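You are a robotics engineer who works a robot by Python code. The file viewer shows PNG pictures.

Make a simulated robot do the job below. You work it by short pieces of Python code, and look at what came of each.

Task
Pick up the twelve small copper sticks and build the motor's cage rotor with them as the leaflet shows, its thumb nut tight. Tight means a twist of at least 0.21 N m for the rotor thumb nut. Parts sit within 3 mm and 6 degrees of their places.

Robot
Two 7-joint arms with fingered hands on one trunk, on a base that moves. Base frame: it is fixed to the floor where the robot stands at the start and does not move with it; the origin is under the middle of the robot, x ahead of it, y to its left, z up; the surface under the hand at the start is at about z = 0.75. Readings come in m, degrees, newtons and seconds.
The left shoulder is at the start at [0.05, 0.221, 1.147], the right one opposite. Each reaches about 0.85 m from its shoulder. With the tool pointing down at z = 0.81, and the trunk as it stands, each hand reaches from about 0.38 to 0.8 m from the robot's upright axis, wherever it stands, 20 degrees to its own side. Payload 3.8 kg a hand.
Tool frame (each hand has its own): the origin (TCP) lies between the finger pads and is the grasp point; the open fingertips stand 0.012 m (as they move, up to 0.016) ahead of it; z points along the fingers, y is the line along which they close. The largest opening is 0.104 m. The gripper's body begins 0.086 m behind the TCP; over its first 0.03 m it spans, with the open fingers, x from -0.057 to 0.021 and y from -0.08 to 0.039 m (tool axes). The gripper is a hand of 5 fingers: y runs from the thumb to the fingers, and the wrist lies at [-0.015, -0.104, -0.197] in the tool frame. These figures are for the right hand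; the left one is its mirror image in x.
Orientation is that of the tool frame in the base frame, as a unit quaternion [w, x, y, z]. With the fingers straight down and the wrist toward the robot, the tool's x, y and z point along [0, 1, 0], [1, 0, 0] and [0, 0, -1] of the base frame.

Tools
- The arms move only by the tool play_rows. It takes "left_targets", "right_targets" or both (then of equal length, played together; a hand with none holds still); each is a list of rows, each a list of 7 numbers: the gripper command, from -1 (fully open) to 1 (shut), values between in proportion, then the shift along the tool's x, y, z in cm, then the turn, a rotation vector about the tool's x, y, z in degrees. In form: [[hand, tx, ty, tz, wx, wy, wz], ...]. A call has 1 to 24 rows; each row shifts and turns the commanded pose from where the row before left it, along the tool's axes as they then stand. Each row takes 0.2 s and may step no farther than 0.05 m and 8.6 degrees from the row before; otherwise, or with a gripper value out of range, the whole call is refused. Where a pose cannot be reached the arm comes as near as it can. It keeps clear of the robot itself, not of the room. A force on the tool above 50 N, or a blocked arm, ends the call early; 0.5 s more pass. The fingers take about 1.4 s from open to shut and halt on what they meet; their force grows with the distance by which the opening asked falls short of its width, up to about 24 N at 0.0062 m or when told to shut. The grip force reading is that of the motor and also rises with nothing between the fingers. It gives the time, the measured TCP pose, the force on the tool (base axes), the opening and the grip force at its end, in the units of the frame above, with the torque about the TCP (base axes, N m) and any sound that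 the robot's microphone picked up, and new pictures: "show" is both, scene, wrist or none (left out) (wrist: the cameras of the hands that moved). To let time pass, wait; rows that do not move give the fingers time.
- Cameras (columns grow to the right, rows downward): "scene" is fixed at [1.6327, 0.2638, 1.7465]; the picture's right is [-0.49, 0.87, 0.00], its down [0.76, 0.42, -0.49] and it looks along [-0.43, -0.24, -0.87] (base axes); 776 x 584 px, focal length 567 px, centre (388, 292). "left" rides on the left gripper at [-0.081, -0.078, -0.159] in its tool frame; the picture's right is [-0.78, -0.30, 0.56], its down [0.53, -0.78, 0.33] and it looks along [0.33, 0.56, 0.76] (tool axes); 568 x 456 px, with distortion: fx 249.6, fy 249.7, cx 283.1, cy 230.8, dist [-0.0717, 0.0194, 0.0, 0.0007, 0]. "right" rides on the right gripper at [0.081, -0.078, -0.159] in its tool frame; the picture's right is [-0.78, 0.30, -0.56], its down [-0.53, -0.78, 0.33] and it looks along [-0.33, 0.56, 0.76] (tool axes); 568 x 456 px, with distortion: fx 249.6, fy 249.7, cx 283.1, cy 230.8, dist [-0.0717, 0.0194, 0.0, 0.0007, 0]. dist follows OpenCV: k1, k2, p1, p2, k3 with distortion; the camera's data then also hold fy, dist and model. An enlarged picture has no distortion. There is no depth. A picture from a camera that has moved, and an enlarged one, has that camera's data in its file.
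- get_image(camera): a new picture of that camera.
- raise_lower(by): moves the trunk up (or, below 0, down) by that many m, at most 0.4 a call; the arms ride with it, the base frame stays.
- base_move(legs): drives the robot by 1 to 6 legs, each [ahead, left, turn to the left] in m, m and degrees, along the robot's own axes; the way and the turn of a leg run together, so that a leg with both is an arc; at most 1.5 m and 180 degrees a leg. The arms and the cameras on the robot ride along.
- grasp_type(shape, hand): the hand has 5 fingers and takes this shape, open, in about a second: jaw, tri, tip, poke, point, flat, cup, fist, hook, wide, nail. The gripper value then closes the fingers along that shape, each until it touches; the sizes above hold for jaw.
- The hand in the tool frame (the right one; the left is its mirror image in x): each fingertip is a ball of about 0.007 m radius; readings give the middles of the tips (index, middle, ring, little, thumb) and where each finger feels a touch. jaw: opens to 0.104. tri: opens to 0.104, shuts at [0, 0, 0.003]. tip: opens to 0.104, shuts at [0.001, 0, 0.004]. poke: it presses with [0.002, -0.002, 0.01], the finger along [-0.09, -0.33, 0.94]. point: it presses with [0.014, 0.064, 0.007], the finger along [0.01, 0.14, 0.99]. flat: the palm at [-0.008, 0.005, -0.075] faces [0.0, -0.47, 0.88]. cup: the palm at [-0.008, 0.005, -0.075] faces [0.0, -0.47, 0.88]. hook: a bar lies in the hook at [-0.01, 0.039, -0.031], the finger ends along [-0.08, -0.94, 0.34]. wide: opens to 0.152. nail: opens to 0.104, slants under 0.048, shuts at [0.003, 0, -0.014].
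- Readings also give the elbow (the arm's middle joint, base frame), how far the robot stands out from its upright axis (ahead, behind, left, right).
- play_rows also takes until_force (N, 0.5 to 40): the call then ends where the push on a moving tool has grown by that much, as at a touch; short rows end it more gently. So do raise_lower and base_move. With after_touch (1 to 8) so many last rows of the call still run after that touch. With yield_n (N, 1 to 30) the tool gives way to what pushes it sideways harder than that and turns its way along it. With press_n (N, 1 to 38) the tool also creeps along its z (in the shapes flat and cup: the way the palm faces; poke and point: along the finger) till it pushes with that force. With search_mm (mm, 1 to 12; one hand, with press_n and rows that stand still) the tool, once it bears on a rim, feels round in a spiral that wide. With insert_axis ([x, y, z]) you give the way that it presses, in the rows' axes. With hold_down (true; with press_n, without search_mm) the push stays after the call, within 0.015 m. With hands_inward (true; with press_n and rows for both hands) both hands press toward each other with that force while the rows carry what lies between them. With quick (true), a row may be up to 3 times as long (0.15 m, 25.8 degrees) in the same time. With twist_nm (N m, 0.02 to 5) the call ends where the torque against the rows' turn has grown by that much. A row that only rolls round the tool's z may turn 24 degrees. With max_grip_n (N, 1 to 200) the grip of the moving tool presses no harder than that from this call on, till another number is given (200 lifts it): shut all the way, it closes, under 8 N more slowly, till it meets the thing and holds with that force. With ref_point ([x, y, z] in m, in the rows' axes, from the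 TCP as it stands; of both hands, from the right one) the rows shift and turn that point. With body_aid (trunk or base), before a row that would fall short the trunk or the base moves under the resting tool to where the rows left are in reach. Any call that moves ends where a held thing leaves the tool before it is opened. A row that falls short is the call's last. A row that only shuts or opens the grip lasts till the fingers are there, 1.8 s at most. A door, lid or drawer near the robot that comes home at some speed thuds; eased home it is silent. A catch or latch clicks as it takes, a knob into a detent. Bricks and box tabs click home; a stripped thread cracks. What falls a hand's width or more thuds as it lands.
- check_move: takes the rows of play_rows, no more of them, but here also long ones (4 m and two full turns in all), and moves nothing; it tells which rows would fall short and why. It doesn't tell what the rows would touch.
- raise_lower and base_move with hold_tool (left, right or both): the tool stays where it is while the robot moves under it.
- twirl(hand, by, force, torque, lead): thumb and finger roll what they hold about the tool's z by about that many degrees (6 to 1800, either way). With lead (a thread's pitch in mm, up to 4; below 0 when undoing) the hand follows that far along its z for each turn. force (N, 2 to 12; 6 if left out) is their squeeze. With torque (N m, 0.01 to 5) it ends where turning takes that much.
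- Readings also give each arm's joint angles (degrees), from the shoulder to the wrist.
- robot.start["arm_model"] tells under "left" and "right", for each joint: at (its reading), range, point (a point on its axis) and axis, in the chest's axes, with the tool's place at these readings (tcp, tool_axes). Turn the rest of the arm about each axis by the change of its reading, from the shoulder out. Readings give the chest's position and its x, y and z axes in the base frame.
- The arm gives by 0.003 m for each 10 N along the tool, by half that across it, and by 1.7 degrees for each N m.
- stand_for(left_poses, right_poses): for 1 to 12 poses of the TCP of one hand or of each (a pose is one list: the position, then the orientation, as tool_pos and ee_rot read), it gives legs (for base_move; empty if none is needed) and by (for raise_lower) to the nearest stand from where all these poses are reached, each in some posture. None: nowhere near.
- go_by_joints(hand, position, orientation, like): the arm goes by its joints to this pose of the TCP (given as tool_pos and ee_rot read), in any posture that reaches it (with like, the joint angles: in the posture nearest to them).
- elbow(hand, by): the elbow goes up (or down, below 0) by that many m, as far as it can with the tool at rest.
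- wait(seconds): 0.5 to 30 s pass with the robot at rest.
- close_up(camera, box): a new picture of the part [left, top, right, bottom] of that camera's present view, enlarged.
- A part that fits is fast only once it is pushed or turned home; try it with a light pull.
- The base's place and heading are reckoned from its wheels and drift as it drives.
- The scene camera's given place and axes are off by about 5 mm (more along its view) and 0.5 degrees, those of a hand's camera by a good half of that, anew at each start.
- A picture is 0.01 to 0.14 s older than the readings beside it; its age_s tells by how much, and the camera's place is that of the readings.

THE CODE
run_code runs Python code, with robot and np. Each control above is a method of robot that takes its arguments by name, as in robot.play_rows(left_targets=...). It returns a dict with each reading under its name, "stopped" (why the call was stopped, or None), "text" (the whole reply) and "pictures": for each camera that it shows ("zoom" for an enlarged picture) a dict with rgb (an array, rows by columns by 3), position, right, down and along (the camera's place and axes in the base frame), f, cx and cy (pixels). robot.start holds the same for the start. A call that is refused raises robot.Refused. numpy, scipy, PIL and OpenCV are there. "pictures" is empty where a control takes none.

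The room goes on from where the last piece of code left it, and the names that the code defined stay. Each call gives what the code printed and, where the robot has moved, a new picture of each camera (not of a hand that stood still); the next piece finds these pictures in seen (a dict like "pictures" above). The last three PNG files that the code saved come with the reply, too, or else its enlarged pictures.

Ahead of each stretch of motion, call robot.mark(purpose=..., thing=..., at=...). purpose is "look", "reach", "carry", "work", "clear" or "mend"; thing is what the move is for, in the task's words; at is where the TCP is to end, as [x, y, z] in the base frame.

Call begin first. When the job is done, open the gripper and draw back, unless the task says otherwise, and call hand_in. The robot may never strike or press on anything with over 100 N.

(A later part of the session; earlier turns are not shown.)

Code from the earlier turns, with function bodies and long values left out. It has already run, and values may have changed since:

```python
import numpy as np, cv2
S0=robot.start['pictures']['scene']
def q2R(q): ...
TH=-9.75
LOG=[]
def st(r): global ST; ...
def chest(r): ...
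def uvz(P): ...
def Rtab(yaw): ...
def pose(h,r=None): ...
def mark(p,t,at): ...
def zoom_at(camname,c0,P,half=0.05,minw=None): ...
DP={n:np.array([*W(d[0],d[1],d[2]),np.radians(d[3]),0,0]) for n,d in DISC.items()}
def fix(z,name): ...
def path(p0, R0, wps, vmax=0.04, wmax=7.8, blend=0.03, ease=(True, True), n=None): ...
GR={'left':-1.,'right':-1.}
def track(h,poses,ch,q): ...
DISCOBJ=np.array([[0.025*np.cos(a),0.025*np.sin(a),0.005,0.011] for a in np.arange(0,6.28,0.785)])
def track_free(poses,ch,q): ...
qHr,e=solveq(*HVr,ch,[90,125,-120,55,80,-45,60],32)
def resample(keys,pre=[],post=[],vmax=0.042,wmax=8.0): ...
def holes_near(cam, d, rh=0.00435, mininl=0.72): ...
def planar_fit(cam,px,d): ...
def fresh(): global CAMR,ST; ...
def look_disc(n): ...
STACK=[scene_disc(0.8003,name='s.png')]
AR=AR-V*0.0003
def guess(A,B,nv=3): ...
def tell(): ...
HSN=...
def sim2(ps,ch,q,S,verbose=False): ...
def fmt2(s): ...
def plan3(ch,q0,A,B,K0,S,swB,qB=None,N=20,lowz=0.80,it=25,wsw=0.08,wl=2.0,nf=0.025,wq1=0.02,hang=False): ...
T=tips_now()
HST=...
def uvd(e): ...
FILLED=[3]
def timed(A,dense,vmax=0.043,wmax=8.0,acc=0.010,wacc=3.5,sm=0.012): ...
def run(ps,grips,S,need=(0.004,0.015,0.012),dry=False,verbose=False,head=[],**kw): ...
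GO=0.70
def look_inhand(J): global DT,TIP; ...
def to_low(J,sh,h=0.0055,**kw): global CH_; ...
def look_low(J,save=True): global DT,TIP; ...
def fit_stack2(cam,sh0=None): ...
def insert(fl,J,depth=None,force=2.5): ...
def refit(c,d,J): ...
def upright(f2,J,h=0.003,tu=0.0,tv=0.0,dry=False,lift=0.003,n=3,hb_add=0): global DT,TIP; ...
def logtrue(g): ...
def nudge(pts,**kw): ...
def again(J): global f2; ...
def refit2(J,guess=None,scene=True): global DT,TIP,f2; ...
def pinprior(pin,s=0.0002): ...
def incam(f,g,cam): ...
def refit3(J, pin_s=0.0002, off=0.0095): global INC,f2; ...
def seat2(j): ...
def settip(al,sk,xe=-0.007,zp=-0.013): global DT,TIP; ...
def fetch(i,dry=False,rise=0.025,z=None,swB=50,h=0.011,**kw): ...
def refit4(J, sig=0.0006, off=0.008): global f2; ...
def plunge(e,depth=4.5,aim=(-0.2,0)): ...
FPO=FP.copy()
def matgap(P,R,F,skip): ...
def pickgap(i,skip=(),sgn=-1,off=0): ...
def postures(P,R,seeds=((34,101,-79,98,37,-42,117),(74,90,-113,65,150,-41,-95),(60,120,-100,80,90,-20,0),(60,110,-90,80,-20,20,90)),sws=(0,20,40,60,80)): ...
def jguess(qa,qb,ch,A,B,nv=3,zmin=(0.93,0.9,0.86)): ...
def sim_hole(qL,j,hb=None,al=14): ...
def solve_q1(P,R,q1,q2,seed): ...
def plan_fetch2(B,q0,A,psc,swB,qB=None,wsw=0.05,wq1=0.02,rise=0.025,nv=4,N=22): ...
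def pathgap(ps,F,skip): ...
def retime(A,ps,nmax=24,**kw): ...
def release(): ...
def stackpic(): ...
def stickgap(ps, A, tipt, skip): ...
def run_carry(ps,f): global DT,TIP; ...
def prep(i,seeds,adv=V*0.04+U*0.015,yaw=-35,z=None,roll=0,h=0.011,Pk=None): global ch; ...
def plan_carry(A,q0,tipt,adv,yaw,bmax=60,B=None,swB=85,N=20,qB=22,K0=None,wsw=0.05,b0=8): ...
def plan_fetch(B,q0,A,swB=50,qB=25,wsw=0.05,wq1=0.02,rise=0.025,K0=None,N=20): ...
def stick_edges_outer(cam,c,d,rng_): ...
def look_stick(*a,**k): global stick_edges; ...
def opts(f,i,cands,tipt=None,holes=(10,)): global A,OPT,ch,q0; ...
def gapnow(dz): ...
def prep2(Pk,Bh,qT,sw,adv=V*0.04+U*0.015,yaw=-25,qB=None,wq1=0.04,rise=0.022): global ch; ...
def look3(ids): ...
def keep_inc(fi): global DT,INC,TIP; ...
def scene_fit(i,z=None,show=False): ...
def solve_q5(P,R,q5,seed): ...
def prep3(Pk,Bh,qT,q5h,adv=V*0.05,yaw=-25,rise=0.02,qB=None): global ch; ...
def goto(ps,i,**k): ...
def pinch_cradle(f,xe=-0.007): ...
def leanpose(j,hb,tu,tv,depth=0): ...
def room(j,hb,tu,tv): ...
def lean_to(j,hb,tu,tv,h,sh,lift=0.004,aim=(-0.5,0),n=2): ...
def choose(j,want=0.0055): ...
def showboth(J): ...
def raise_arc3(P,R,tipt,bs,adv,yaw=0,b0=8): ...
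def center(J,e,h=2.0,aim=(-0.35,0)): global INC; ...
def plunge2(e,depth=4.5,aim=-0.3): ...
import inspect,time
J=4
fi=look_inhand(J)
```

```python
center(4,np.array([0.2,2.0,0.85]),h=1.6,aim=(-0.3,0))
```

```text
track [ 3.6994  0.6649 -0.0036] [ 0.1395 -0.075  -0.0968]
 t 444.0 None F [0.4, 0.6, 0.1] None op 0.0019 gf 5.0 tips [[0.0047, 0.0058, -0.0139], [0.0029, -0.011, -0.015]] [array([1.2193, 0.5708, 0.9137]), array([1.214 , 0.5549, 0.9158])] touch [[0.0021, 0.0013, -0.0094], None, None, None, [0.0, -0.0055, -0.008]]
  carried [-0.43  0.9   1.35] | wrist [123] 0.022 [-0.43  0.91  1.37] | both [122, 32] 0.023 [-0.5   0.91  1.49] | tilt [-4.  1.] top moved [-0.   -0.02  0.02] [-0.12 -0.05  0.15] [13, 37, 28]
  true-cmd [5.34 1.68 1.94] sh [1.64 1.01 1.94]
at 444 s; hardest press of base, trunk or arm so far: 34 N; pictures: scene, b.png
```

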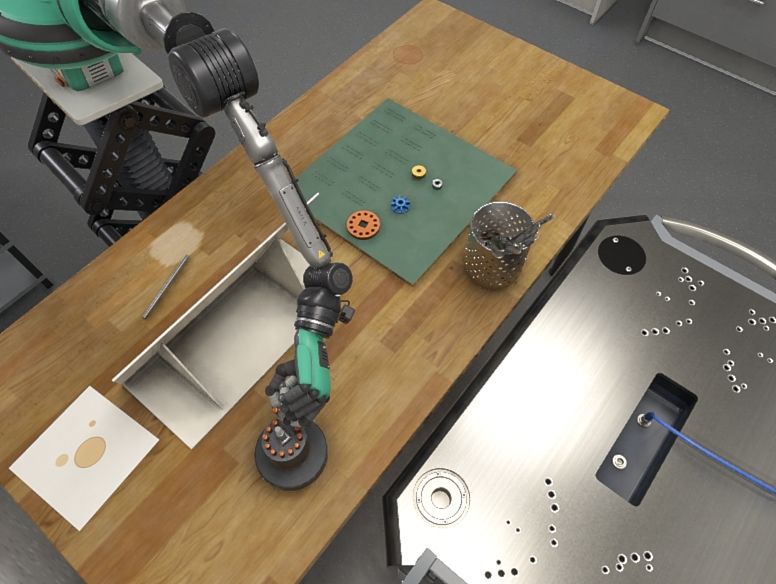

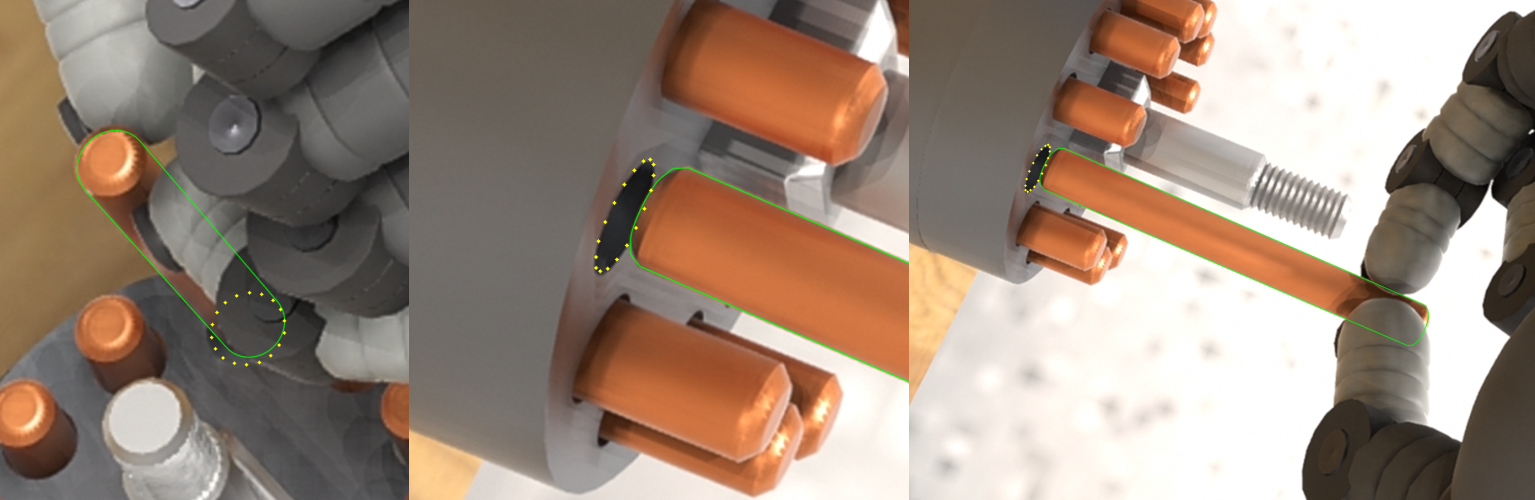

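```python
e=np.array([-0.47,0.91,1.45]);du,dv=-0.3-e[0],-e[1]-0.05;tot=e[2]+4.5
mark('work','copper stick into its hole',pose('right')[0]-[0,0,tot/1000])
nudge([(du,dv,-0.3),(du-0.02,dv,-2.7),(du-0.2,dv,-tot)]);refit4(J)
```

```text
track [ 2.2049 -0.6483 -0.8339] [ 0.0359 -0.0467 -0.1041]
 t 445.1 None F [0.1, 0.3, 0.3] None op 0.0019 gf 5.1 tips [[0.0047, 0.0058, -0.0139], [0.0039, -0.0116, -0.015]] [array([1.2178, 0.5686, 0.9069]), array([1.212 , 0.5521, 0.9081])] touch [[0.0019, 0.0016, -0.0089], None, None, None, [0.0017, -0.0058, -0.0079]]
  carried [-0.18 -1.41 -4.23] | wrist [109] 0.024 [-0.28 -0.32 -4.07] | both [109, 38] 0.029 [ 0.29 -0.25 -4.25] | tilt [-4.1  1.8] top moved [-0.01 -0.06  0.12] [-0.57 -0.12  0.01] [1, 39, 27]
  true-cmd [ 5.66 -0.02  2.12] sh [3.45 0.63 2.95]
at 445 s; hardest press of base, trunk or arm so far: 34 N; pictures: scene, right, b.png
```

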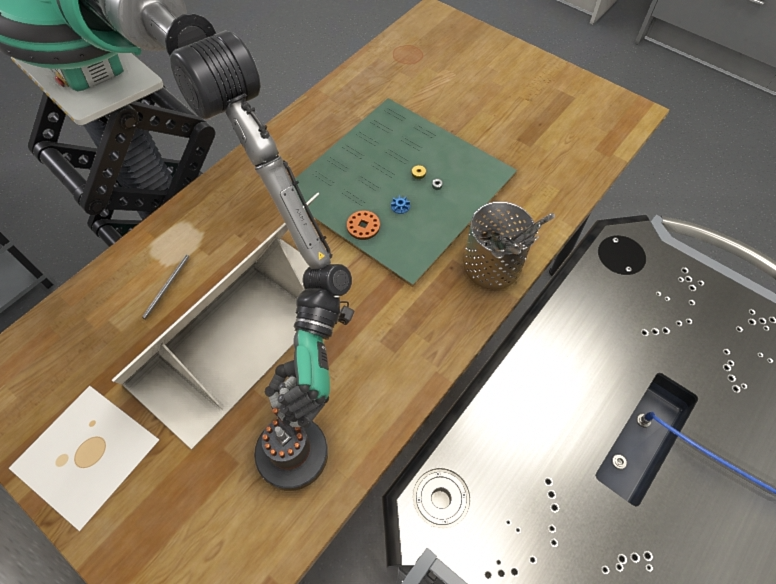

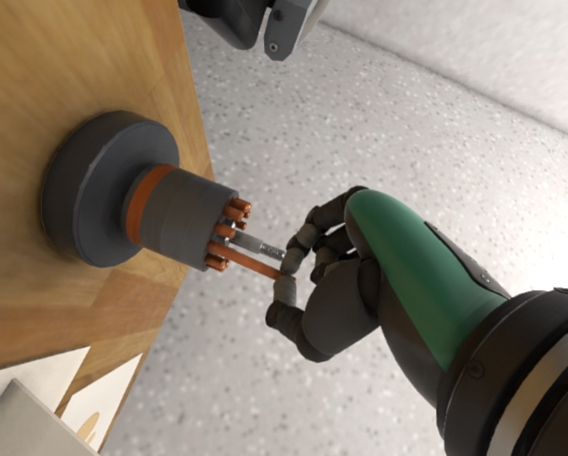

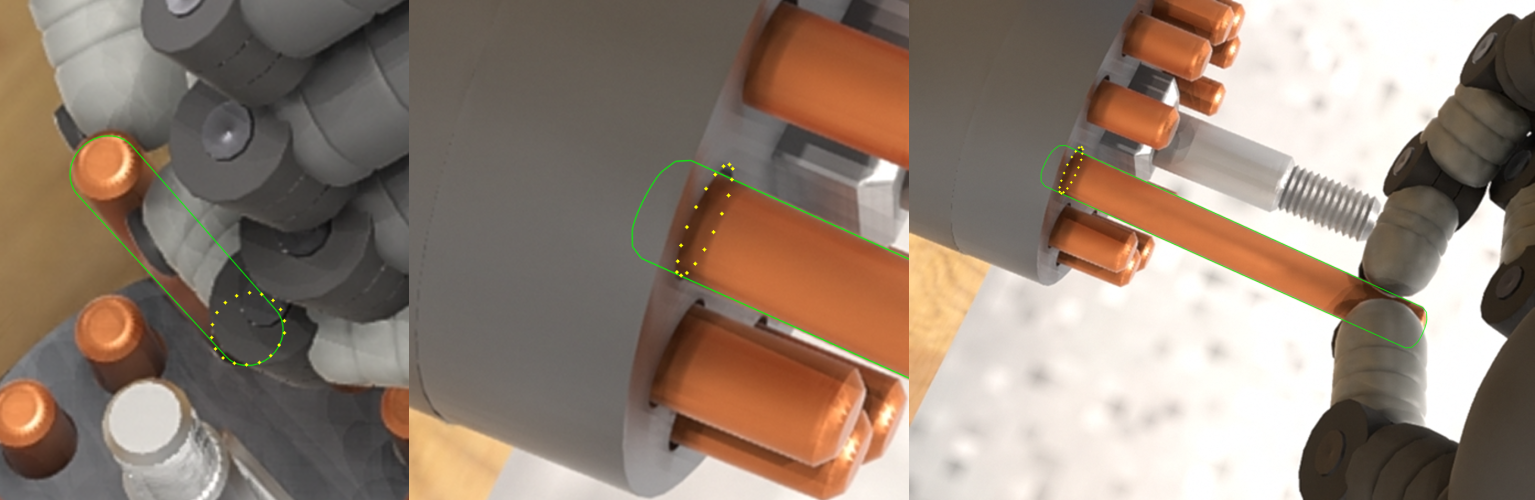

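```python
FILLED.append(4);g=release();tell()
```

```text
track [ 2.1013 -0.576  -0.5714] [ 0.0554 -0.0073 -0.1058]
 t 446.2 None F [0.0, -0.3, 0.3] [0.0, 0.08, -0.1] op 0.0167 gf 0.1 tips [[0.0028, 0.0145, -0.0144], [0.0027, -0.0167, -0.015]] [array([1.2204, 0.5769, 0.9092]), array([1.2108, 0.5472, 0.9095])] touch None
at 446 s; hardest press of base, trunk or arm so far: 34 N; pictures: scene, right, b.png
```

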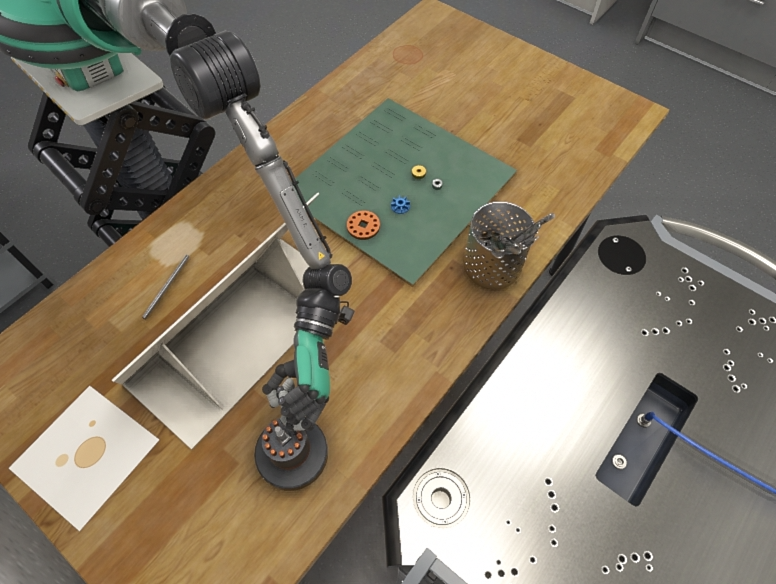

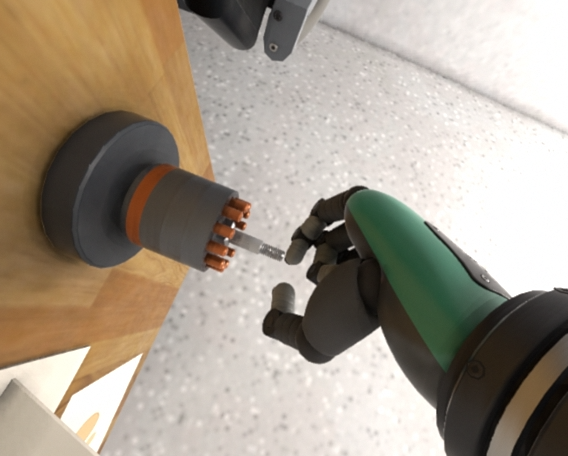

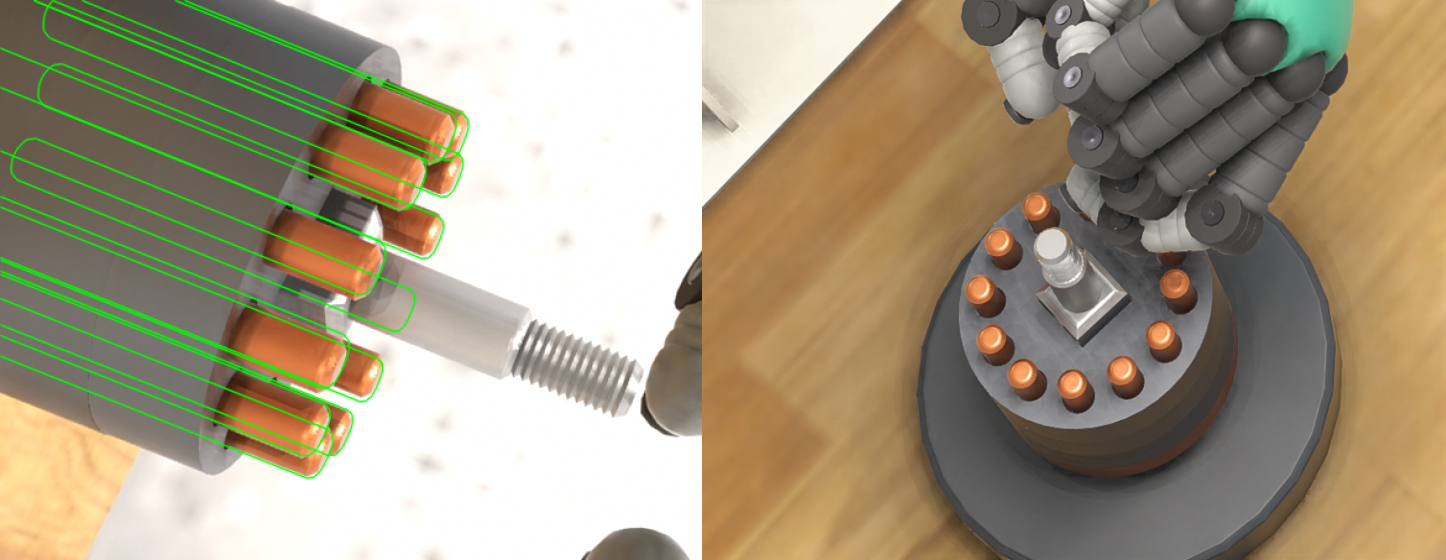

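```python
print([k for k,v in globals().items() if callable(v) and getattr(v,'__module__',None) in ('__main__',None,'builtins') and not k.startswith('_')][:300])
print(np.round(HST,3).tolist())
try: print(T)
except Exception as e: print(e)
print(type(LOG),len(LOG),LOG[0].keys() if isinstance(LOG[0],dict) else LOG[0])
```

```text
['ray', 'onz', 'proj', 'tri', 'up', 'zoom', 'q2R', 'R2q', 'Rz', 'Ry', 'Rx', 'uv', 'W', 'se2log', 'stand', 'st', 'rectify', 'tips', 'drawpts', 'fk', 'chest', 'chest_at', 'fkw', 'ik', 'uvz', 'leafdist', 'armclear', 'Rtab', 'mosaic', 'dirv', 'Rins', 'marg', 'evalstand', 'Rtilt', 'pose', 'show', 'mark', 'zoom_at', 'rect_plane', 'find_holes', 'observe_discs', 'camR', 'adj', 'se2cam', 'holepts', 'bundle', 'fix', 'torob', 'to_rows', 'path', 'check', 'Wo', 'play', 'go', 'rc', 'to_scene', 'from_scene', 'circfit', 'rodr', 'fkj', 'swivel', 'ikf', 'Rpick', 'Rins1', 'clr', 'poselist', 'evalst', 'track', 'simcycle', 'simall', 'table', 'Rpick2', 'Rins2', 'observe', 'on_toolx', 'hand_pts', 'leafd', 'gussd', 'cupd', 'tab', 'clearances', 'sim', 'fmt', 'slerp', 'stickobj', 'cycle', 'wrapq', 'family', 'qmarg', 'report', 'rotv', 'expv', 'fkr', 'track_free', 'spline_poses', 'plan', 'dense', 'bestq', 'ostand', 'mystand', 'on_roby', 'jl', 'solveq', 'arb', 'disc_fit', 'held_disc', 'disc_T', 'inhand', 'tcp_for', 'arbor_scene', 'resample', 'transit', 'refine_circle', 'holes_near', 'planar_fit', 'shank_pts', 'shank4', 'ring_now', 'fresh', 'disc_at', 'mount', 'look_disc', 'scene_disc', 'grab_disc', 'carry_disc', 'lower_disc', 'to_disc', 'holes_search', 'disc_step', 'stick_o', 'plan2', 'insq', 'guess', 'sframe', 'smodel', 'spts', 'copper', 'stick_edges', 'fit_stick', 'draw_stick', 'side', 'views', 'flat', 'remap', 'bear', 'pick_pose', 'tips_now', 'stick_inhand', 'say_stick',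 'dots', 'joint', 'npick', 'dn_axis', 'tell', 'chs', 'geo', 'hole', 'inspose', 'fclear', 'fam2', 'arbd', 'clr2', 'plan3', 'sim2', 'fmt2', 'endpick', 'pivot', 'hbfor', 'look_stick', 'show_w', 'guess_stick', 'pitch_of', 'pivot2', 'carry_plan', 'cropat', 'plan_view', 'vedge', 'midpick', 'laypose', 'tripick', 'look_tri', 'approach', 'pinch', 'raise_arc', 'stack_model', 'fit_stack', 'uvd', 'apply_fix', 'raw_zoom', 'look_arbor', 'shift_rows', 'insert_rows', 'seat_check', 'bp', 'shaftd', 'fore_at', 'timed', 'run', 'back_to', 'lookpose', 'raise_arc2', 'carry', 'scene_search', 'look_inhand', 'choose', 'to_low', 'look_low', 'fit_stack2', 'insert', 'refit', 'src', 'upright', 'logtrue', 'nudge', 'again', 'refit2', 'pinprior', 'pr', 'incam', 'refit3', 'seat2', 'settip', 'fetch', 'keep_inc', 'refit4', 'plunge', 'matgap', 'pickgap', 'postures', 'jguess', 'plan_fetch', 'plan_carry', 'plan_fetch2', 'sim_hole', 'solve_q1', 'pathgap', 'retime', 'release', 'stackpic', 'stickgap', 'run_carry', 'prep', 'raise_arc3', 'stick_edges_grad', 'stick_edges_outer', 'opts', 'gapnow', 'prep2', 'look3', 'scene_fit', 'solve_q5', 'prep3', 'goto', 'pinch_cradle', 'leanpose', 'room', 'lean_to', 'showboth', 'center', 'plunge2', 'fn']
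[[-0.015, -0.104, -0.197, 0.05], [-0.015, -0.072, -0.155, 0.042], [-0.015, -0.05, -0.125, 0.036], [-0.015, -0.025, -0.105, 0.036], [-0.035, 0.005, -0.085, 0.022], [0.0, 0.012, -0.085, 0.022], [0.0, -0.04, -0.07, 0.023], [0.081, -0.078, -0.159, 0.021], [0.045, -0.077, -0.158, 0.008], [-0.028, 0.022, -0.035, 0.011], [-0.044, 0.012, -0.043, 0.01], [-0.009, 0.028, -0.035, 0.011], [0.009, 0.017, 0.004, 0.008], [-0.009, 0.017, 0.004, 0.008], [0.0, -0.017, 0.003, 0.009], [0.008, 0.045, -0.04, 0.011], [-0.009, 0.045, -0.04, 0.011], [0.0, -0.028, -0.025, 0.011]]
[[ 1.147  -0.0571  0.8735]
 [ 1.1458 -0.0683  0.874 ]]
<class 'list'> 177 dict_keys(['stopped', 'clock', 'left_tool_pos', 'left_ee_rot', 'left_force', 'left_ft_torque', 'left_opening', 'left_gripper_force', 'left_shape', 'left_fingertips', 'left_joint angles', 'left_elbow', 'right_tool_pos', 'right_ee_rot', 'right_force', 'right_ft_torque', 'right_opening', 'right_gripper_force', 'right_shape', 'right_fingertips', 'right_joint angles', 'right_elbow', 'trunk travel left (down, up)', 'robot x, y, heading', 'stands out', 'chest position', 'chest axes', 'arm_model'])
at 446 s; hardest press of base, trunk or arm so far: 34 N; pictures: none, as the robot has not moved
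```

```python
for L in LOG[:62]:
    R=q2R(L['right_ee_rot']);print('%.0f'%L['clock'],L['right_shape'],uvz(np.array(L['right_tool_pos'])).round(4),'yaw %.1f tilt %.1f'%((np.degrees(np.arctan2(R[1,1],R[0,1]))-TH),np.degrees(np.arccos(-R[2,2]))),'op',L['right_opening'],'gf',L['right_gripper_force'],'F',L['right_force'],np.round(L['right_joint angles']).astype(int),L['stopped'],(np.array(L['right_fingertips'])[[0,1,4]]*1000).round().astype(int).tolist(),None if L.get('right_touch') is None else [None if x is None else np.round(np.array(x)*1000).astype(int).tolist() for x in L['right_touch']])
```

```text
aw 140.9 tilt 0.3 op 0.0918 gf 0.0 F [-0.6, 1.1, -0.3] [ 65  70 -87  49  91 -27  14] None [[9, 53, 4], [-8, 54, 4], [0, -54, 3]] None
74 tri [0.4998 0.5101 0.7793] yaw 140.7 tilt 0.3 op 0.0918 gf 0.0 F [0.4, 0.0, 0.8] [ 63  69 -87  47  93 -26  12] None [[9, 53, 4], [-8, 54, 4], [0, -54, 3]] None
76 tri [0.4996 0.5104 0.7788] yaw 140.7 tilt 0.4 op 0.0633 gf 17.7 F [-0.4, 1.0, 0.2] [ 63  69 -87  46  93 -26  12] None [[8, 38, 4], [-8, 38, 3], [-1, -40, 3]] [[8, 34, 4], [-7, 34, 4], None, None, [0, -34, 4]]
81 tri [1.2385 0.5786 0.9198] yaw 45.2 tilt 0.3 op 0.06 gf 18.2 F [0.4, -0.2, -3.5] [  82  135 -116   54   87  -43   57] None [[8, 38, 4], [-8, 38, 3], [1, -38, 3]] [[8, 34, 4], [-7, 34, 4], None, None, [0, -36, 2]]
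82 tri [1.2382 0.5776 0.8787] yaw 44.7 tilt 0.8 op 0.06 gf 18.3 F [0.3, 0.1, -2.8] [  87  133 -122   52   84  -40   61] None [[8, 38, 4], [-8, 38, 3], [1, -38, 3]] [[8, 34, 4], [-7, 35, 3], None, None, [0, -35, 3]]
85 tri [1.2393 0.5799 0.8349] yaw 45.1 tilt 1.5 op 0.0596 gf 18.5 F [-0.2, -0.7, -2.8] [  97  130 -130   46   82  -37   60] None [[10, 38, 5], [-8, 38, 3], [0, -40, 3]] [[7, 34, 5], [-9, 34, 3], None, None, [0, -35, 3]]
86 tri [1.2387 0.5796 0.8357] yaw 45.1 tilt 1.5 op 0.0893 gf 0.2 F [0.5, 0.3, -0.8] [  97  130 -130   45   82  -37   60] None [[10, 52, 5], [-8, 52, 4], [0, -53, 3]] None
91 tri [0.5997 0.5098 0.7964] yaw 140.7 tilt 0.1 op 0.0915 gf 0.1 F [0.3, 0.2, -0.5] [  77   90 -108   71   89  -20   20] None [[9, 53, 5], [-10, 53, 4], [0, -53, 2]] None
92 tri [0.5996 0.5061 0.7798] yaw 140.7 tilt 0.3 op 0.0915 gf 0.1 F [0.1, 0.5, 0.2] [  75   88 -109   69   89  -17   22] None [[9, 53, 5], [-10, 53, 4], [0, -53, 2]] None
94 tri [0.5997 0.506  0.7801] yaw 140.6 tilt 0.4 op 0.0629 gf 18.1 F [0.2, 0.4, -0.3] [  75   88 -109   69   91  -16   21] None [[8, 39, 4], [-9, 40, 4], [0, -39, 3]] [[8, 35, 4], [-8, 35, 4], None, None, [1, -34, 3]]
98 tri [1.2366 0.5788 0.9292] yaw 45.1 tilt 0.3 op 0.0605 gf 17.9 F [0.2, 0.7, -2.6] [  84  137 -112   56   82  -46   58] None [[10, 38, 4], [-9, 39, 4], [0, -39, 3]] [[8, 34, 4], [-8, 34, 4], None, None, [0, -34, 3]]
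100 tri [1.2374 0.5808 0.8802] yaw 45.1 tilt 0.5 op 0.0605 gf 18.1 F [0.9, 0.0, -3.2] [  91  134 -119   51   80  -42   58] None [[10, 38, 4], [-9, 39, 4], [1, -39, 3]] [[8, 34, 4], [-8, 34, 4], None, None, [1, -34, 3]]
101 tri [1.2381 0.5788 0.8723] yaw 46.0 tilt 1.1 op 0.0605 gf 17.8 F [0.1, -0.6, -3.8] [  93  134 -120   50   80  -42   56] stopped in row 5 (right hand): the force on the tool changed by as much as was asked; the commanded pose now lies on the row's line, as far along as the tool got [[10, 38, 4], [-9, 39, 4], [0, -39, 3]] [[8, 34, 4], [-9, 36, 4], None, None, [-1, -34, 3]]
104 tri [1.2356 0.5784 0.8421] yaw 45.5 tilt 0.9 op 0.0384 gf 18.2 F [-1.7, -4.0, 12.6] [  99  132 -126   45   78  -39   58] stopped in row 10 (right hand): the force on the tool changed by as much as was asked; the commanded pose now lies on the row's line, as far along as the tool got [[8, 26, 3], [-9, 24, 2], [-1, -17, 1]] [None, None, None, None, [0, -11, 1]]
106 tri [1.238  0.5795 0.8443] yaw 45.6 tilt 1.1 op 0.0596 gf 0.0 F [-1.4, 0.8, -0.6] [  98  132 -125   46   78  -40   58] None [[9, 38, 4], [-10, 38, 4], [0, -37, 3]] None
111 tri [0.7773 0.2365 0.7964] yaw 137.6 tilt 0.1 op 0.0916 gf 0.0 F [0.3, 0.4, -0.1] [  79  131 -132  139   -3  -38   94] None [[9, 54, 4], [-9, 54, 3], [0, -54, 3]] None
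112 tri [0.7779 0.2357 0.7783] yaw 137.9 tilt 0.1 op 0.0916 gf 0.1 F [0.2, -1.3, 0.1] [  82  129 -136  136   -7  -37   96] None [[9, 54, 4], [-9, 54, 3], [0, -54, 3]] None
113 tri [0.7776 0.236  0.7778] yaw 137.9 tilt 0.1 op 0.0655 gf 14.7 F [-0.7, 1.0, -0.4] [  82  129 -137  136   -7  -38   96] None [[9, 39, 4], [-7, 40, 5], [0, -42, 3]] [[8, 33, 5], [-8, 32, 4], None, None, [0, -36, 3]]
119 tri [1.2397 0.5778 0.9295] yaw 65.2 tilt 0.7 op 0.0611 gf 16.4 F [0.1, -0.8, -3.7] [ -10   96 -140   55  100   45  132] None [[8, 38, 4], [-9, 38, 4], [-2, -40, 3]] [[8, 34, 4], [-9, 33, 4], None, None, [-2, -35, 3]]
120 tri [1.2365 0.5783 0.8819] yaw 61.7 tilt 2.6 op 0.0611 gf 15.7 F [-0.2, 0.0, -2.5] [ -12   93 -133   52   92   36  138] None [[8, 38, 4], [-9, 38, 4], [-2, -40, 3]] [[8, 34, 4], [-8, 34, 4], None, None, [-1, -35, 2]]
122 tri [1.2379 0.5778 0.8737] yaw 61.2 tilt 2.8 op 0.0272 gf 16.0 F [-4.0, -3.2, -1.3] [ -12   92 -132   51   92   35  138] stopped in row 5 (right hand): the force on the tool changed by as much as was asked; the commanded pose now lies on the row's line, as far along as the tool got [[8, 14, 2], [-9, 13, 1], [2, -11, -1]] [None, None, None, None, [0, -5, 0]]
125 tri [1.2385 0.578  0.874 ] yaw 61.2 tilt 2.9 op 0.0471 gf 0.1 F [-0.1, 0.3, -0.1] [ -12   92 -132   51   92   34  138] None [[9, 29, 3], [-9, 31, 4], [0, -30, 3]] None
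126 tri [1.24   0.5791 0.9514] yaw 61.2 tilt 2.8 op 0.0676 gf 0.0 F [0.4, 0.0, -0.2] [ -24   99 -129   56   93   43  140] None [[9, 41, 4], [-9, 40, 4], [0, -42, 3]] None
127 tip [1.2398 0.579  0.9511] yaw 61.2 tilt 2.8 op 0.0907 gf 0.0 F [-0.5, 0.3, -0.4] [ -24   99 -128   56   92   43  140] None [[1, 58, 2], [-10, -3, -45], [1, -58, 1]] None
131 tip [0.7492 0.4515 0.8191] yaw 108.3 tilt 49.8 op 0.0207 gf 0.1 F [0.5, 0.4, 0.1] [ 25  88 -58  96  34 -91  73] None [[1, 16, 4], [-10, -4, -47], [0, -19, 3]] None
132 tip [0.748  0.4496 0.7777] yaw 108.2 tilt 50.4 op 0.0208 gf 0.1 F [-0.1, -0.5, 1.2] [ 24  81 -58  89  30 -90  73] None [[1, 16, 4], [-10, -4, -47], [0, -19, 3]] None
134 tip [0.7465 0.4488 0.7736] yaw 108.3 tilt 50.2 op 0.0207 gf 0.1 F [-0.2, 0.3, 0.0] [ 24  80 -58  89  30 -90  73] stopped in row 5 (right hand): the force on the tool changed by as much as was asked; the commanded pose now lies on the row's line, as far along as the tool got [[1, 16, 4], [-10, -4, -47], [0, -19, 3]] [None, None, None, None, [4, -23, 12]]
135 tip [0.7472 0.4481 0.7726] yaw 108.3 tilt 50.2 op 0.0002 gf 7.9 F [0.1, 0.1, 2.7] [ 24  80 -58  89  30 -90  73] None [[1, 8, 5], [-10, -4, -47], [0, -8, 3]] [[3, 6, 8], None, None, None, [2, -3, 5]]
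136 tip [0.746  0.4481 0.8039] yaw 108.4 tilt 50.2 op 0.0008 gf 6.9 F [-0.2, 0.5, 0.0] [ 25  85 -57  94  32 -91  73] None [[2, 6, 2], [-9, -2, -58], [-1, -3, 2]] None
137 nail [0.746  0.448  0.8035] yaw 108.3 tilt 50.2 op 0.0915 gf 0.1 F [-0.4, -0.5, 0.6] [ 25  85 -57  93  32 -91  72] None [[0, 56, 3], [-8, -3, -48], [0, -56, 3]] None
140 nail [0.746  0.448  0.8035] yaw 108.3 tilt 50.2 op 0.0177 gf 0.1 F [0.7, -0.8, -0.4] [ 25  85 -57  93  32 -91  72] None [[3, 15, -14], [-8, -3, -48], [2, -17, -15]] None
141 nail [0.7581 0.4523 0.768 ] yaw 107.8 tilt 49.7 op 0.0142 gf 0.0 F [0.5, 0.3, 0.1] [ 22  81 -59  88  30 -88  75] None [[3, 16, -12], [-8, -3, -48], [2, -15, -15]] None
142 nail [0.7571 0.4509 0.7631] yaw 107.8 tilt 49.7 op 0.0142 gf 0.0 F [-0.3, 0.1, 1.1] [ 22  80 -59  88  30 -88  75] None [[3, 16, -12], [-8, -3, -48], [2, -15, -15]] [None, None, None, None, [7, -10, -7]]
145 nail [0.7579 0.4535 0.7635] yaw 107.8 tilt 49.7 op 0.0034 gf 5.0 F [-0.5, 2.1, 3.4] [ 22  80 -59  88  30 -88  75] None [[4, 9, -14], [-8, -2, -57], [3, -9, -15]] [[5, 3, -8], None, None, None, [4, -5, -11]]
146 nail [0.7591 0.452  0.7843] yaw 107.8 tilt 49.7 op 0.0 gf 3.1 F [-0.2, 0.4, -0.8] [ 22  84 -58  92  32 -89  75] stopped in row 5 (right hand): the held thing left the tool; the commanded pose is now the measured one [[4, 3, -14], [-8, -3, -54], [3, -9, -16]] None
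148 nail [0.8036 0.4648 0.7597] yaw 107.1 tilt nan op 0.0176 gf 0.0 F [-0.2, 0.1, 0.2] [ 29 109 -91 100  10 -25 137] None [[3, 16, -14], [-10, -3, -48], [2, -17, -15]] None
151 nail [0.8053 0.4665 0.7543] yaw 107.1 tilt 0.3 op 0.0051 gf 4.5 F [1.0, 2.2, 2.4] [ 30 108 -92 100   9 -25 138] None [[4, 8, -14], [-8, -3, -50], [3, -11, -16]] [[6, 8, -9], None, None, None, [3, -5, -14]]
153 nail [0.7944 0.462  0.8092] yaw 107.0 tilt 41.7 op 0.0026 gf 5.4 F [-0.2, 0.1, 0.5] [ 18  99 -61 102  40 -75  85] None [[4, 7, -14], [-8, -3, -57], [3, -10, -15]] [[3, 3, -10], None, None, None, [2, -5, -12]]
at 446 s; hardest press of base, trunk or arm so far: 34 N; pictures: none, as the robot has not moved
```

```python
for L in LOG[:62]:
    if L['clock']>75: break
    R=q2R(L['right_ee_rot']);print('%.0f'%L['clock'],L['right_shape'],uvz(np.array(L['right_tool_pos'])).round(4),'yaw %.1f tilt %.1f'%((np.degrees(np.arctan2(R[1,1],R[0,1]))-TH),np.degrees(np.arccos(np.clip(-R[2,2],-1,1)))),'op',L['right_opening'],'gf',L['right_gripper_force'],'F',L['right_force'],np.round(L['right_joint angles']).astype(int),(L['stopped'] or '')[:40],(np.array(L['right_fingertips'])*1000).round().astype(int).tolist(),None if L.get('right_touch') is None else [None if x is None else np.round(np.array(x)*1000).astype(int).tolist() for x in L['right_touch']])
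```

```text
0 jaw [0.1716 0.2606 0.9732] yaw 9.8 tilt 0.0 op 0.1037 gf 0.1 F [0.4, -0.5, -0.3] [  58   58  -44  138 -131   96 -119]  [[7, 58, 3], [-11, 59, 4], [-28, 59, 0], [-43, 58, -20], [0, -59, 2]] None
10 jaw [ 0.9119 -0.1826  0.973 ] yaw 74.5 tilt 0.1 op 0.1037 gf 0.0 F [0.3, -0.2, 0.5] [  58   58  -44  137 -131   96 -119]  [[7, 58, 3], [-11, 59, 4], [-28, 59, 0], [-43, 58, -20], [0, -59, 2]] None
12 jaw [ 0.9098 -0.1825  1.0717] yaw 74.5 tilt 0.3 op 0.1037 gf 0.1 F [-0.3, 0.2, 0.3] [  63   60  -55  132 -130   89 -118]  [[7, 58, 3], [-11, 59, 4], [-28, 59, 0], [-43, 58, -20], [0, -59, 2]] None
20 jaw [0.8178 0.1858 1.0727] yaw 129.8 tilt 0.1 op 0.1037 gf 0.0 F [0.1, 0.2, 1.0] [  63   60  -55  132 -129   90 -118] stopped in leg 1: the robot was blocked  [[7, 58, 3], [-11, 59, 4], [-28, 59, 0], [-43, 58, -20], [0, -59, 2]] None
20 tri [0.8178 0.1858 1.0727] yaw 129.8 tilt 0.1 op 0.102 gf 0.1 F [0.4, -0.7, 0.4] [  63   60  -55  132 -129   90 -118]  [[9, 58, 3], [-9, 59, 3], [-25, -7, -53], [-38, -9, -57], [0, -59, 2]] None
24 tri [1.2315 0.5831 0.9658] yaw 84.0 tilt 0.4 op 0.0485 gf 0.0 F [0.2, -0.3, -0.3] [  53   73  -50   49 -113   50 -157]  [[8, 31, 4], [-9, 32, 3], [-25, -7, -57], [-36, -8, -63], [1, -27, 2]] None
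26 tri [1.2305 0.5794 0.8485] yaw 83.2 tilt 0.6 op 0.0497 gf 0.0 F [-0.3, -0.6, 0.5] [  49   60  -51   29 -110   36 -164]  [[10, 32, 4], [-9, 32, 4], [-25, -7, -55], [-36, -8, -61], [0, -32, 2]] None
30 tri [1.2307 0.5794 0.8481] yaw 83.1 tilt 0.6 op 0.014 gf 24.3 F [0.1, -1.1, -0.8] [  49   60  -51   29 -110   36 -164]  [[10, 16, 4], [-9, 16, 3], [-25, -6, -64], [-37, -6, -70], [0, -11, 3]] [[9, 11, 4], [-8, 11, 4], None, None, [0, -7, 2]]
31 tri [1.2319 0.5798 0.8664] yaw 83.0 tilt 0.6 op 0.0068 gf 24.0 F [-0.2, -5.9, -2.9] [  48   63  -51   35 -111   38 -160]  [[8, 11, 3], [-9, 2, -1], [-24, -4, -64], [-37, -4, -72], [-2, -8, 0]] [[6, 8, 3], None, None, None, [-1, -3, 2]]
33 tri [1.2265 0.5699 0.8668] yaw 83.2 tilt 0.5 op 0.0024 gf 24.1 F [-2.3, -6.2, -0.4] [  45   67  -52   42 -112   38 -154]  [[7, 0, 1], [-11, 1, -1], [-24, -4, -64], [-37, -4, -72], [-2, 0, 0]] [[6, 12, -13], None, None, None, None]
35 tri [1.2279 0.5718 0.8667] yaw 83.2 tilt 0.6 op 0.0429 gf 0.0 F [-0.7, 0.1, 0.5] [  45   67  -52   42 -112   38 -154]  [[9, 28, 3], [-8, 29, 4], [-25, -7, -55], [-38, -8, -61], [0, -29, 3]] None
39 tri [0.8989 0.3633 1.0798] yaw 104.6 tilt 0.3 op 0.0821 gf 0.1 F [-0.8, 0.5, 0.8] [  62   68  -50  110 -130   86 -120]  [[9, 49, 4], [-8, 49, 4], [-25, -7, -55], [-38, -8, -61], [0, -49, 2]] None
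43 tri [0.4592 0.219  1.0802] yaw 142.6 tilt 0.4 op 0.0821 gf 0.0 F [-0.4, -0.4, 0.5] [  62   68  -50  110 -130   86 -120] stopped in leg 2: the robot was blocked  [[9, 49, 4], [-8, 49, 4], [-25, -7, -55], [-38, -8, -61], [0, -49, 2]] None
44 tri [0.4349 0.1848 1.0777] yaw 146.7 tilt 0.3 op 0.0821 gf 0.1 F [0.8, 0.6, -0.6] [  62   68  -50  110 -130   86 -120]  [[9, 49, 4], [-8, 49, 4], [-25, -7, -55], [-38, -8, -61], [0, -49, 2]] None
48 tri [0.4358 0.1815 1.0246] yaw 146.7 tilt 0.4 op 0.0821 gf 0.0 F [-0.4, -0.7, -0.4] [  62   70  -47  114 -129   87 -119]  [[9, 49, 4], [-8, 49, 4], [-25, -7, -55], [-38, -8, -61], [0, -49, 2]] None
52 tri [0.497  0.4141 0.864 ] yaw 140.5 tilt 0.0 op 0.0822 gf 0.0 F [-0.3, 0.2, 0.6] [ 65  86 -79  86  61 -41  48]  [[9, 49, 4], [-8, 49, 4], [-25, -7, -55], [-38, -8, -61], [0, -49, 2]] None
54 tri [0.4961 0.4134 0.7783] yaw 140.6 tilt 0.0 op 0.0901 gf 0.0 F [-1.1, -0.4, -0.4] [ 58  78 -82  76  55 -32  55]  [[9, 53, 3], [-8, 52, 4], [-25, -7, -55], [-38, -8, -61], [0, -54, 3]] None
56 tri [0.4954 0.4146 0.7737] yaw 140.6 tilt 0.2 op 0.09 gf 0.1 F [0.0, -0.4, 1.0] [ 57  77 -82  76  54 -31  55] stopped in row 5 (right hand): the force [[9, 53, 3], [-8, 52, 4], [-25, -7, -55], [-38, -8, -61], [0, -54, 3]] [None, [-11, 54, 12], None, None, None]
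57 tri [0.496  0.4151 0.7736] yaw 140.6 tilt 0.2 op 0.0635 gf 14.1 F [0.2, 0.6, -0.3] [ 58  77 -82  76  54 -31  55]  [[9, 38, 4], [-9, 39, 4], [-24, -8, -60], [-36, -8, -66], [0, -40, 3]] [[8, 34, 3], [-8, 34, 4], None, None, [0, -36, 3]]
59 tri [0.4959 0.4154 0.8074] yaw 141.1 tilt 0.0 op 0.0631 gf 13.9 F [0.6, 0.0, -2.5] [ 60  81 -80  80  57 -34  51]  [[9, 38, 4], [-9, 39, 4], [-26, -4, -66], [-37, -6, -70], [0, -40, 3]] [[8, 33, 4], [-8, 34, 4], None, None, [0, -35, 2]]
63 tri [1.2395 0.5756 0.9263] yaw 44.6 tilt 0.9 op 0.0627 gf 13.6 F [0.9, -0.7, -2.3] [  83  137 -113   56   84  -45   58]  [[9, 38, 4], [-9, 38, 4], [-26, -4, -66], [-37, -5, -70], [0, -40, 3]] [[8, 33, 5], [-8, 34, 4], None, None, [1, -35, 3]]
65 tri [1.2369 0.5802 0.8757] yaw 45.3 tilt 1.6 op 0.0604 gf 13.9 F [-0.3, 0.4, -2.5] [  90  133 -121   50   81  -41   59]  [[9, 38, 4], [-9, 39, 4], [-26, -4, -66], [-37, -5, -70], [0, -41, 3]] [[8, 34, 4], [-8, 34, 3], None, None, [0, -34, 3]]
67 tri [1.2372 0.5781 0.8318] yaw 44.7 tilt 1.6 op 0.0609 gf 14.1 F [2.8, 0.6, -1.7] [  98  130 -129   46   79  -39   61]  [[9, 38, 4], [-8, 38, 4], [-26, -4, -66], [-37, -5, -70], [1, -39, 4]] [[7, 34, 4], [-7, 35, 4], None, None, [2, -34, 2]]
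69 tri [1.2367 0.5777 0.8332] yaw 44.7 tilt 1.6 op 0.0895 gf 0.1 F [-0.5, -0.1, -0.5] [  98  131 -129   46   79  -39   61]  [[9, 52, 4], [-8, 52, 4], [-24, -8, -57], [-36, -9, -63], [0, -53, 2]] None
74 tri [0.4997 0.5121 0.7917] yaw 140.9 tilt 0.3 op 0.0918 gf 0.0 F [-0.6, 1.1, -0.3] [ 65  70 -87  49  91 -27  14]  [[9, 53, 4], [-8, 54, 4], [-23, -7, -55], [-35, -9, -63], [0, -54, 3]] None
74 tri [0.4998 0.5101 0.7793] yaw 140.7 tilt 0.3 op 0.0918 gf 0.0 F [0.4, 0.0, 0.8] [ 63  69 -87  47  93 -26  12]  [[9, 53, 4], [-8, 54, 4], [-23, -7, -55], [-35, -9, -63], [0, -54, 3]] None
at 446 s; hardest press of base, trunk or arm so far: 34 N; pictures: none, as the robot has not moved
```

```python
ch=chest(ST);q0=np.array(ST['right_joint angles']);A=pose('right')
d0=DP['cB'].copy();zs=fix(zoom_at('scene',fix(S0,'scene'),d0[:3],0.05),'scene')
for it in range(2):
    px,v=holes_near(zs,d0);d0,e=planar_fit(zs,px,d0)
print(len(px),e,uvd(d0[:3]-DP['cB'][:3]),np.degrees(d0[3]),np.degrees(STACK[-1][3]))
HS_=HSN;HSN=HST
for yaw in (55,65,75,85,95):
    print('pick',yaw);postures(np.array([*d0[:2],0.7737]),Rtab(yaw),sws=(0,15,30,45))
    print(' place',yaw-20);postures(np.array([*AR[:2],0.8623]),Rtab(yaw-20),seeds=(qHr,),sws=(30,45,60))
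HSN=HS_
```

```text
12 0.1356902598739349 [ 0.0036 -0.0885  0.    ] 27.03067514820815 97.1443110946016
pick 55
   sw 15 [ 110  112 -141  111   39  -83  135] marg 6 fore 0.114 leaf 0.085 cup 0.184 arb 0.375 low 0.762
   sw 30 [  76  103 -115  111   47  -75  144] marg 28 fore 0.125 leaf 0.085 cup 0.184 arb 0.375 low 0.762
   sw 44 [ 17 103 -65 111  54 -66 152] marg 20 fore 0.141 leaf 0.085 cup 0.184 arb 0.375 low 0.762
 place 35
   sw 29 [  96  130 -123   46   76  -47   70] marg 17 fore 0.054 leaf 0.070 cup 0.310 arb -0.009 low 0.850
   sw 44 [  88  126 -130   46   89  -41   71] marg 17 fore 0.060 leaf 0.070 cup 0.310 arb -0.009 low 0.850
   sw 59 [  80  122 -138   46  104  -36   70] marg 9 fore 0.064 leaf 0.070 cup 0.310 arb -0.009 low 0.850
pick 65
   sw 0 [ 124  125 -146  114   26  -84  117] marg 1 fore 0.111 leaf 0.085 cup 0.179 arb 0.379 low 0.762
   sw 15 [ 108  115 -139  114   33  -79  128] marg 8 fore 0.115 leaf 0.085 cup 0.179 arb 0.379 low 0.762
   sw 30 [  78  106 -118  114   40  -71  138] marg 29 fore 0.123 leaf 0.085 cup 0.179 arb 0.379 low 0.762
   sw 44 [ 28 104 -77 114  45 -63 147] marg 25 fore 0.136 leaf 0.085 cup 0.179 arb 0.379 low 0.762
 place 45
   sw 29 [  95  133 -122   48   79  -41   59] marg 14 fore 0.051 leaf 0.059 cup 0.312 arb -0.009 low 0.850
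   sw 44 [  87  129 -130   49   92  -35   59] marg 17 fore 0.056 leaf 0.059 cup 0.312 arb -0.009 low 0.850
   sw 59 [  79  125 -137   48  108  -29   57] marg 10 fore 0.060 leaf 0.059 cup 0.312 arb -0.009 low 0.850
pick 75
   sw 0 [ 121  129 -144  116   22  -78  108] marg 3 fore 0.111 leaf 0.086 cup 0.175 arb 0.378 low 0.762
   sw 15 [ 106  118 -138  116   28  -73  120] marg 9 fore 0.113 leaf 0.086 cup 0.175 arb 0.378 low 0.762
   sw 30 [  80  110 -122  116   33  -67  131] marg 25 fore 0.119 leaf 0.086 cup 0.175 arb 0.378 low 0.762
   sw 45 [ 38 106 -88 116  37 -60 142] marg 28 fore 0.130 leaf 0.086 cup 0.175 arb 0.378 low 0.762
 place 55
   sw 29 [  95  135 -122   49   86  -35   44] marg 12 fore 0.048 leaf 0.051 cup 0.319 arb -0.009 low 0.850
   sw 44 [  87  131 -130   49  100  -29   43] marg 16 fore 0.053 leaf 0.051 cup 0.319 arb -0.009 low 0.850
   sw 59 [  80  126 -138   49  118  -24   39] marg 9 fore 0.056 leaf 0.051 cup 0.319 arb -0.009 low 0.850
pick 85
   sw 0 [ 119  133 -142  118   19  -71   99] marg 5 fore 0.108 leaf 0.083 cup 0.172 arb 0.375 low 0.762
   sw 15 [ 104  122 -137  118   23  -66  111] marg 10 fore 0.109 leaf 0.083 cup 0.172 arb 0.375 low 0.762
   sw 30 [  82  113 -124  118   27  -61  123] marg 23 fore 0.114 leaf 0.083 cup 0.172 arb 0.375 low 0.762
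   sw 45 [ 46 108 -97 118  29 -55 136] marg 26 fore 0.121 leaf 0.083 cup 0.172 arb 0.375 low 0.762
 place 65
   sw 29 [  96  136 -123   47   98  -31   24] marg 11 fore 0.045 leaf 0.045 cup 0.329 arb -0.009 low 0.850
   sw 44 [  88  132 -131   47  115  -26   20] marg 15 fore 0.050 leaf 0.045 cup 0.329 arb -0.009 low 0.850
   sw 59 [  81  128 -139   47  136  -21   12] marg 8 fore 0.053 leaf 0.045 cup 0.329 arb -0.009 low 0.850
pick 95
   sw 0 [ 117  136 -140  118   18  -63   89] marg 7 fore 0.101 leaf 0.074 cup 0.171 arb 0.374 low 0.762
   sw 15 [ 103  126 -136  118   20  -59  102] marg 11 fore 0.102 leaf 0.074 cup 0.171 arb 0.374 low 0.762
   sw 30 [  84  117 -126  118   22  -54  116] marg 21 fore 0.105 leaf 0.074 cup 0.171 arb 0.374 low 0.762
   sw 45 [  54  111 -105  118   22  -50  130] marg 26 fore 0.110 leaf 0.074 cup 0.171 arb 0.374 low 0.762
 place 75
   sw 29 [  97  136 -124   43  115  -31   -1] marg 11 fore 0.044 leaf 0.042 cup 0.343 arb -0.009 low 0.850
   sw 44 [  91  132 -133   43  134  -26   -7] marg 14 fore 0.047 leaf 0.042 cup 0.343 arb -0.009 low 0.850
   sw 59 [  84  128 -142   43  158  -23  -17] marg 5 fore 0.050 leaf 0.042 cup 0.343 arb -0.009 low 0.850
at 446 s; hardest press of base, trunk or arm so far: 34 N; pictures: 1205_zoom.png
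```

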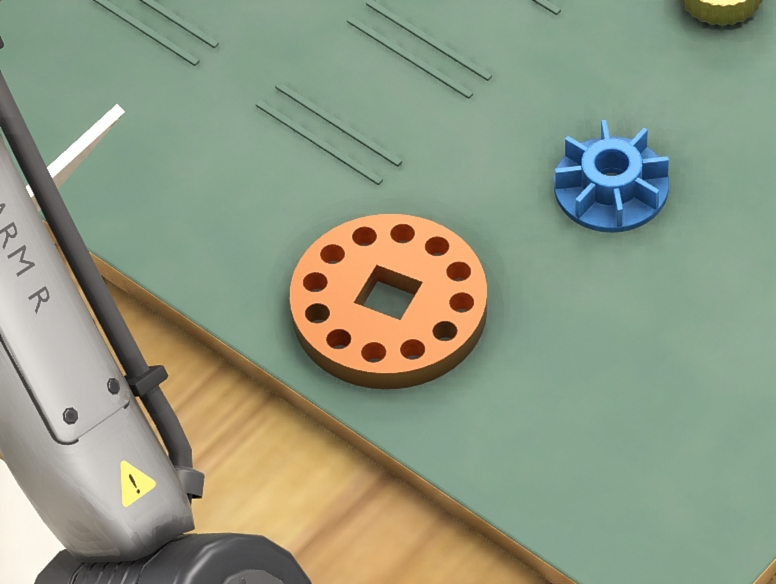

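```python
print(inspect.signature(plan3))
def tri_model(w):
    S=HST[:12].copy();y=w/2+0.005
    return np.vstack([S,[[0.009,y,0.004,0.008],[-0.009,y,0.004,0.008],[0,-y,0.003,0.009],[0.008,0.04+w*0.25,-0.04,0.011],[-0.009,0.04+w*0.25,-0.04,0.011],[0,-0.02-w*0.35,-0.025,0.011]]])
SR_=np.vstack([tri_model(0.07),DISCOBJ]);PY=70
Pg=np.array([*d0[:2],0.7737]);Rp=Rtab(PY);t0=time.time()
ps,s=plan_fetch((Pg+[0,0,0.026],Rp),q0,A,35,qB=70,wq1=0.02,rise=0.02)
print(pathgap(ps,FPO,[]),time.time()-t0)
qP=track('right',[(Pg+[0,0,0.026*(1-t)],Rp) for t in (0.33,0.67,1)],ch,s['q'])[-1][0];print(qP.round())
def plan_down(A,q0,B,S,swB=35,qB=83,lift=0.025,drop=0.012,vmax=0.04,acc=0.008,wq1=0.02,wsw=0.05,post=[],N=20,lowz=0.79):
    pre=[(A[0]+[0,0,lift*0.6],A[1]),(A[0]+[0,0,lift],A[1])];qA=track_free(path(*A,pre,0.02,5,0.005)[0],ch,q0)[-1][0]
    B1=(B[0]+[0,0,drop],B[1]);K0=guess(pre[-1],B1)
    k,cost=plan3(ch,qA,pre[-1],B1,K0,S,swB,lowz=lowz,qB=qB,wsw=wsw,wq1=wq1,N=N)
    for kk in (1,1.04,1.08,1.14):
        ps=timed(A,resample(k,pre=pre,post=[B]+post),vmax=min(vmax*kk,0.048),wmax=min(7*kk,8.45),acc=acc*kk**2,wacc=3*kk**2,sm=0.02)
        if len(ps)<=24: break
    s=sim2(ps,ch,q0,S);print('  carry',fmt2(s),len(ps),'cost %.1f'%cost,'max tilt %.0f'%max(np.degrees(np.arccos(np.clip(-R[2,2],-1,1))) for P,R in ps));return ps,s
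psc,sc=plan_down((Pg,Rp),qP,(np.array([*AR[:2],0.926]),Rtab(PY-20)),SR_);print([uvz(P).round(3).tolist() for P,R in psc],time.time()-t0)
s3=sim2([(np.array([*AR[:2],z]),Rtab(PY-20)) for z in np.linspace(0.92,0.86,7)],ch,sc['q'],tri_model(0.07));print(fmt2(s3))
```

```text
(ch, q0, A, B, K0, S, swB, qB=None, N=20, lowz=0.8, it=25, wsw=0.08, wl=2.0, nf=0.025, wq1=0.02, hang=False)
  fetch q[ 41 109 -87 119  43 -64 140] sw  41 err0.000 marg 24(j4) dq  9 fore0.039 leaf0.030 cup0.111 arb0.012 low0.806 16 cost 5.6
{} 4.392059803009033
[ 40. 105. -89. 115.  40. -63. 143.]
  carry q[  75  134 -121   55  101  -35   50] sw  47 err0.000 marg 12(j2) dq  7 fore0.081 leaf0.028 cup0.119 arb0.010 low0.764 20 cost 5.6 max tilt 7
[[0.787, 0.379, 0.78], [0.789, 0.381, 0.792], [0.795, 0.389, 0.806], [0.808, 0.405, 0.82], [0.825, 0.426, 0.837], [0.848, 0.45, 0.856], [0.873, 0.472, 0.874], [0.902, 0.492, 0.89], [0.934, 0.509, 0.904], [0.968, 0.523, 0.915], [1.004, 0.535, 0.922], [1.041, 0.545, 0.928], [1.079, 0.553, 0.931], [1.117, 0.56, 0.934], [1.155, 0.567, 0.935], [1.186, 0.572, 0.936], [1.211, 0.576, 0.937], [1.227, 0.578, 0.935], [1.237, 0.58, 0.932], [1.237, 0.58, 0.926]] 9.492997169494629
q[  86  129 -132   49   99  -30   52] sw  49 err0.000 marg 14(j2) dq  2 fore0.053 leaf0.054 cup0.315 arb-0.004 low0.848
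at 446 s; hardest press of base, trunk or arm so far: 34 N; pictures: none, as the robot has not moved
```

```python
mark('reach','second copper ring',Pg);r=run(ps,GO,HSN);tell();print(ST['right_joint angles'])
if r and not r['stopped']:
    st(robot.grasp_type(shape='tri',hand='right'));GR['right']=-1;fresh();tell();d=look_disc('cB');print(uvz(pose('right')[0]),uvd(d[:3]-pose('right')[0]))
```

```text
q[ 41 109 -87 119  43 -64 140] sw  41 err0.000 marg 24(j4) dq  9 fore0.039 leaf0.030 cup0.111 arb0.012 low0.806 16
  track [ 1.7134  0.5139 -0.8347] [0.161  0.0759 0.1376]
 t 449.8 None F [0.4, 0.0, -0.5] None op 0.0167 gf 0.0 tips [[0.0028, 0.0145, -0.0144], [0.0027, -0.0167, -0.015]] [array([0.7893, 0.3935, 0.814 ]), array([0.7789, 0.3641, 0.8146])] touch None
[38.9, 109.3, -84.9, 118.9, 42.8, -63.5, 141.2]
 t 450.7 None F [0.1, 0.5, 0.1] None op 0.0957 gf 0.2 tips [[0.0086, 0.0575, 0.0032], [0.0003, -0.0596, 0.002]] [array([0.7986, 0.4359, 0.7969]), array([0.7668, 0.3229, 0.7979])] touch None
12 disc off its map place [-0.0505  1.5063  1.2413] 27.245416354176445
[0.7873 0.3789 0.8   ] [ -0.4561   1.4366 -25.5171]
at 451 s; hardest press of base, trunk or arm so far: 34 N; pictures: scene, right, h.png
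```

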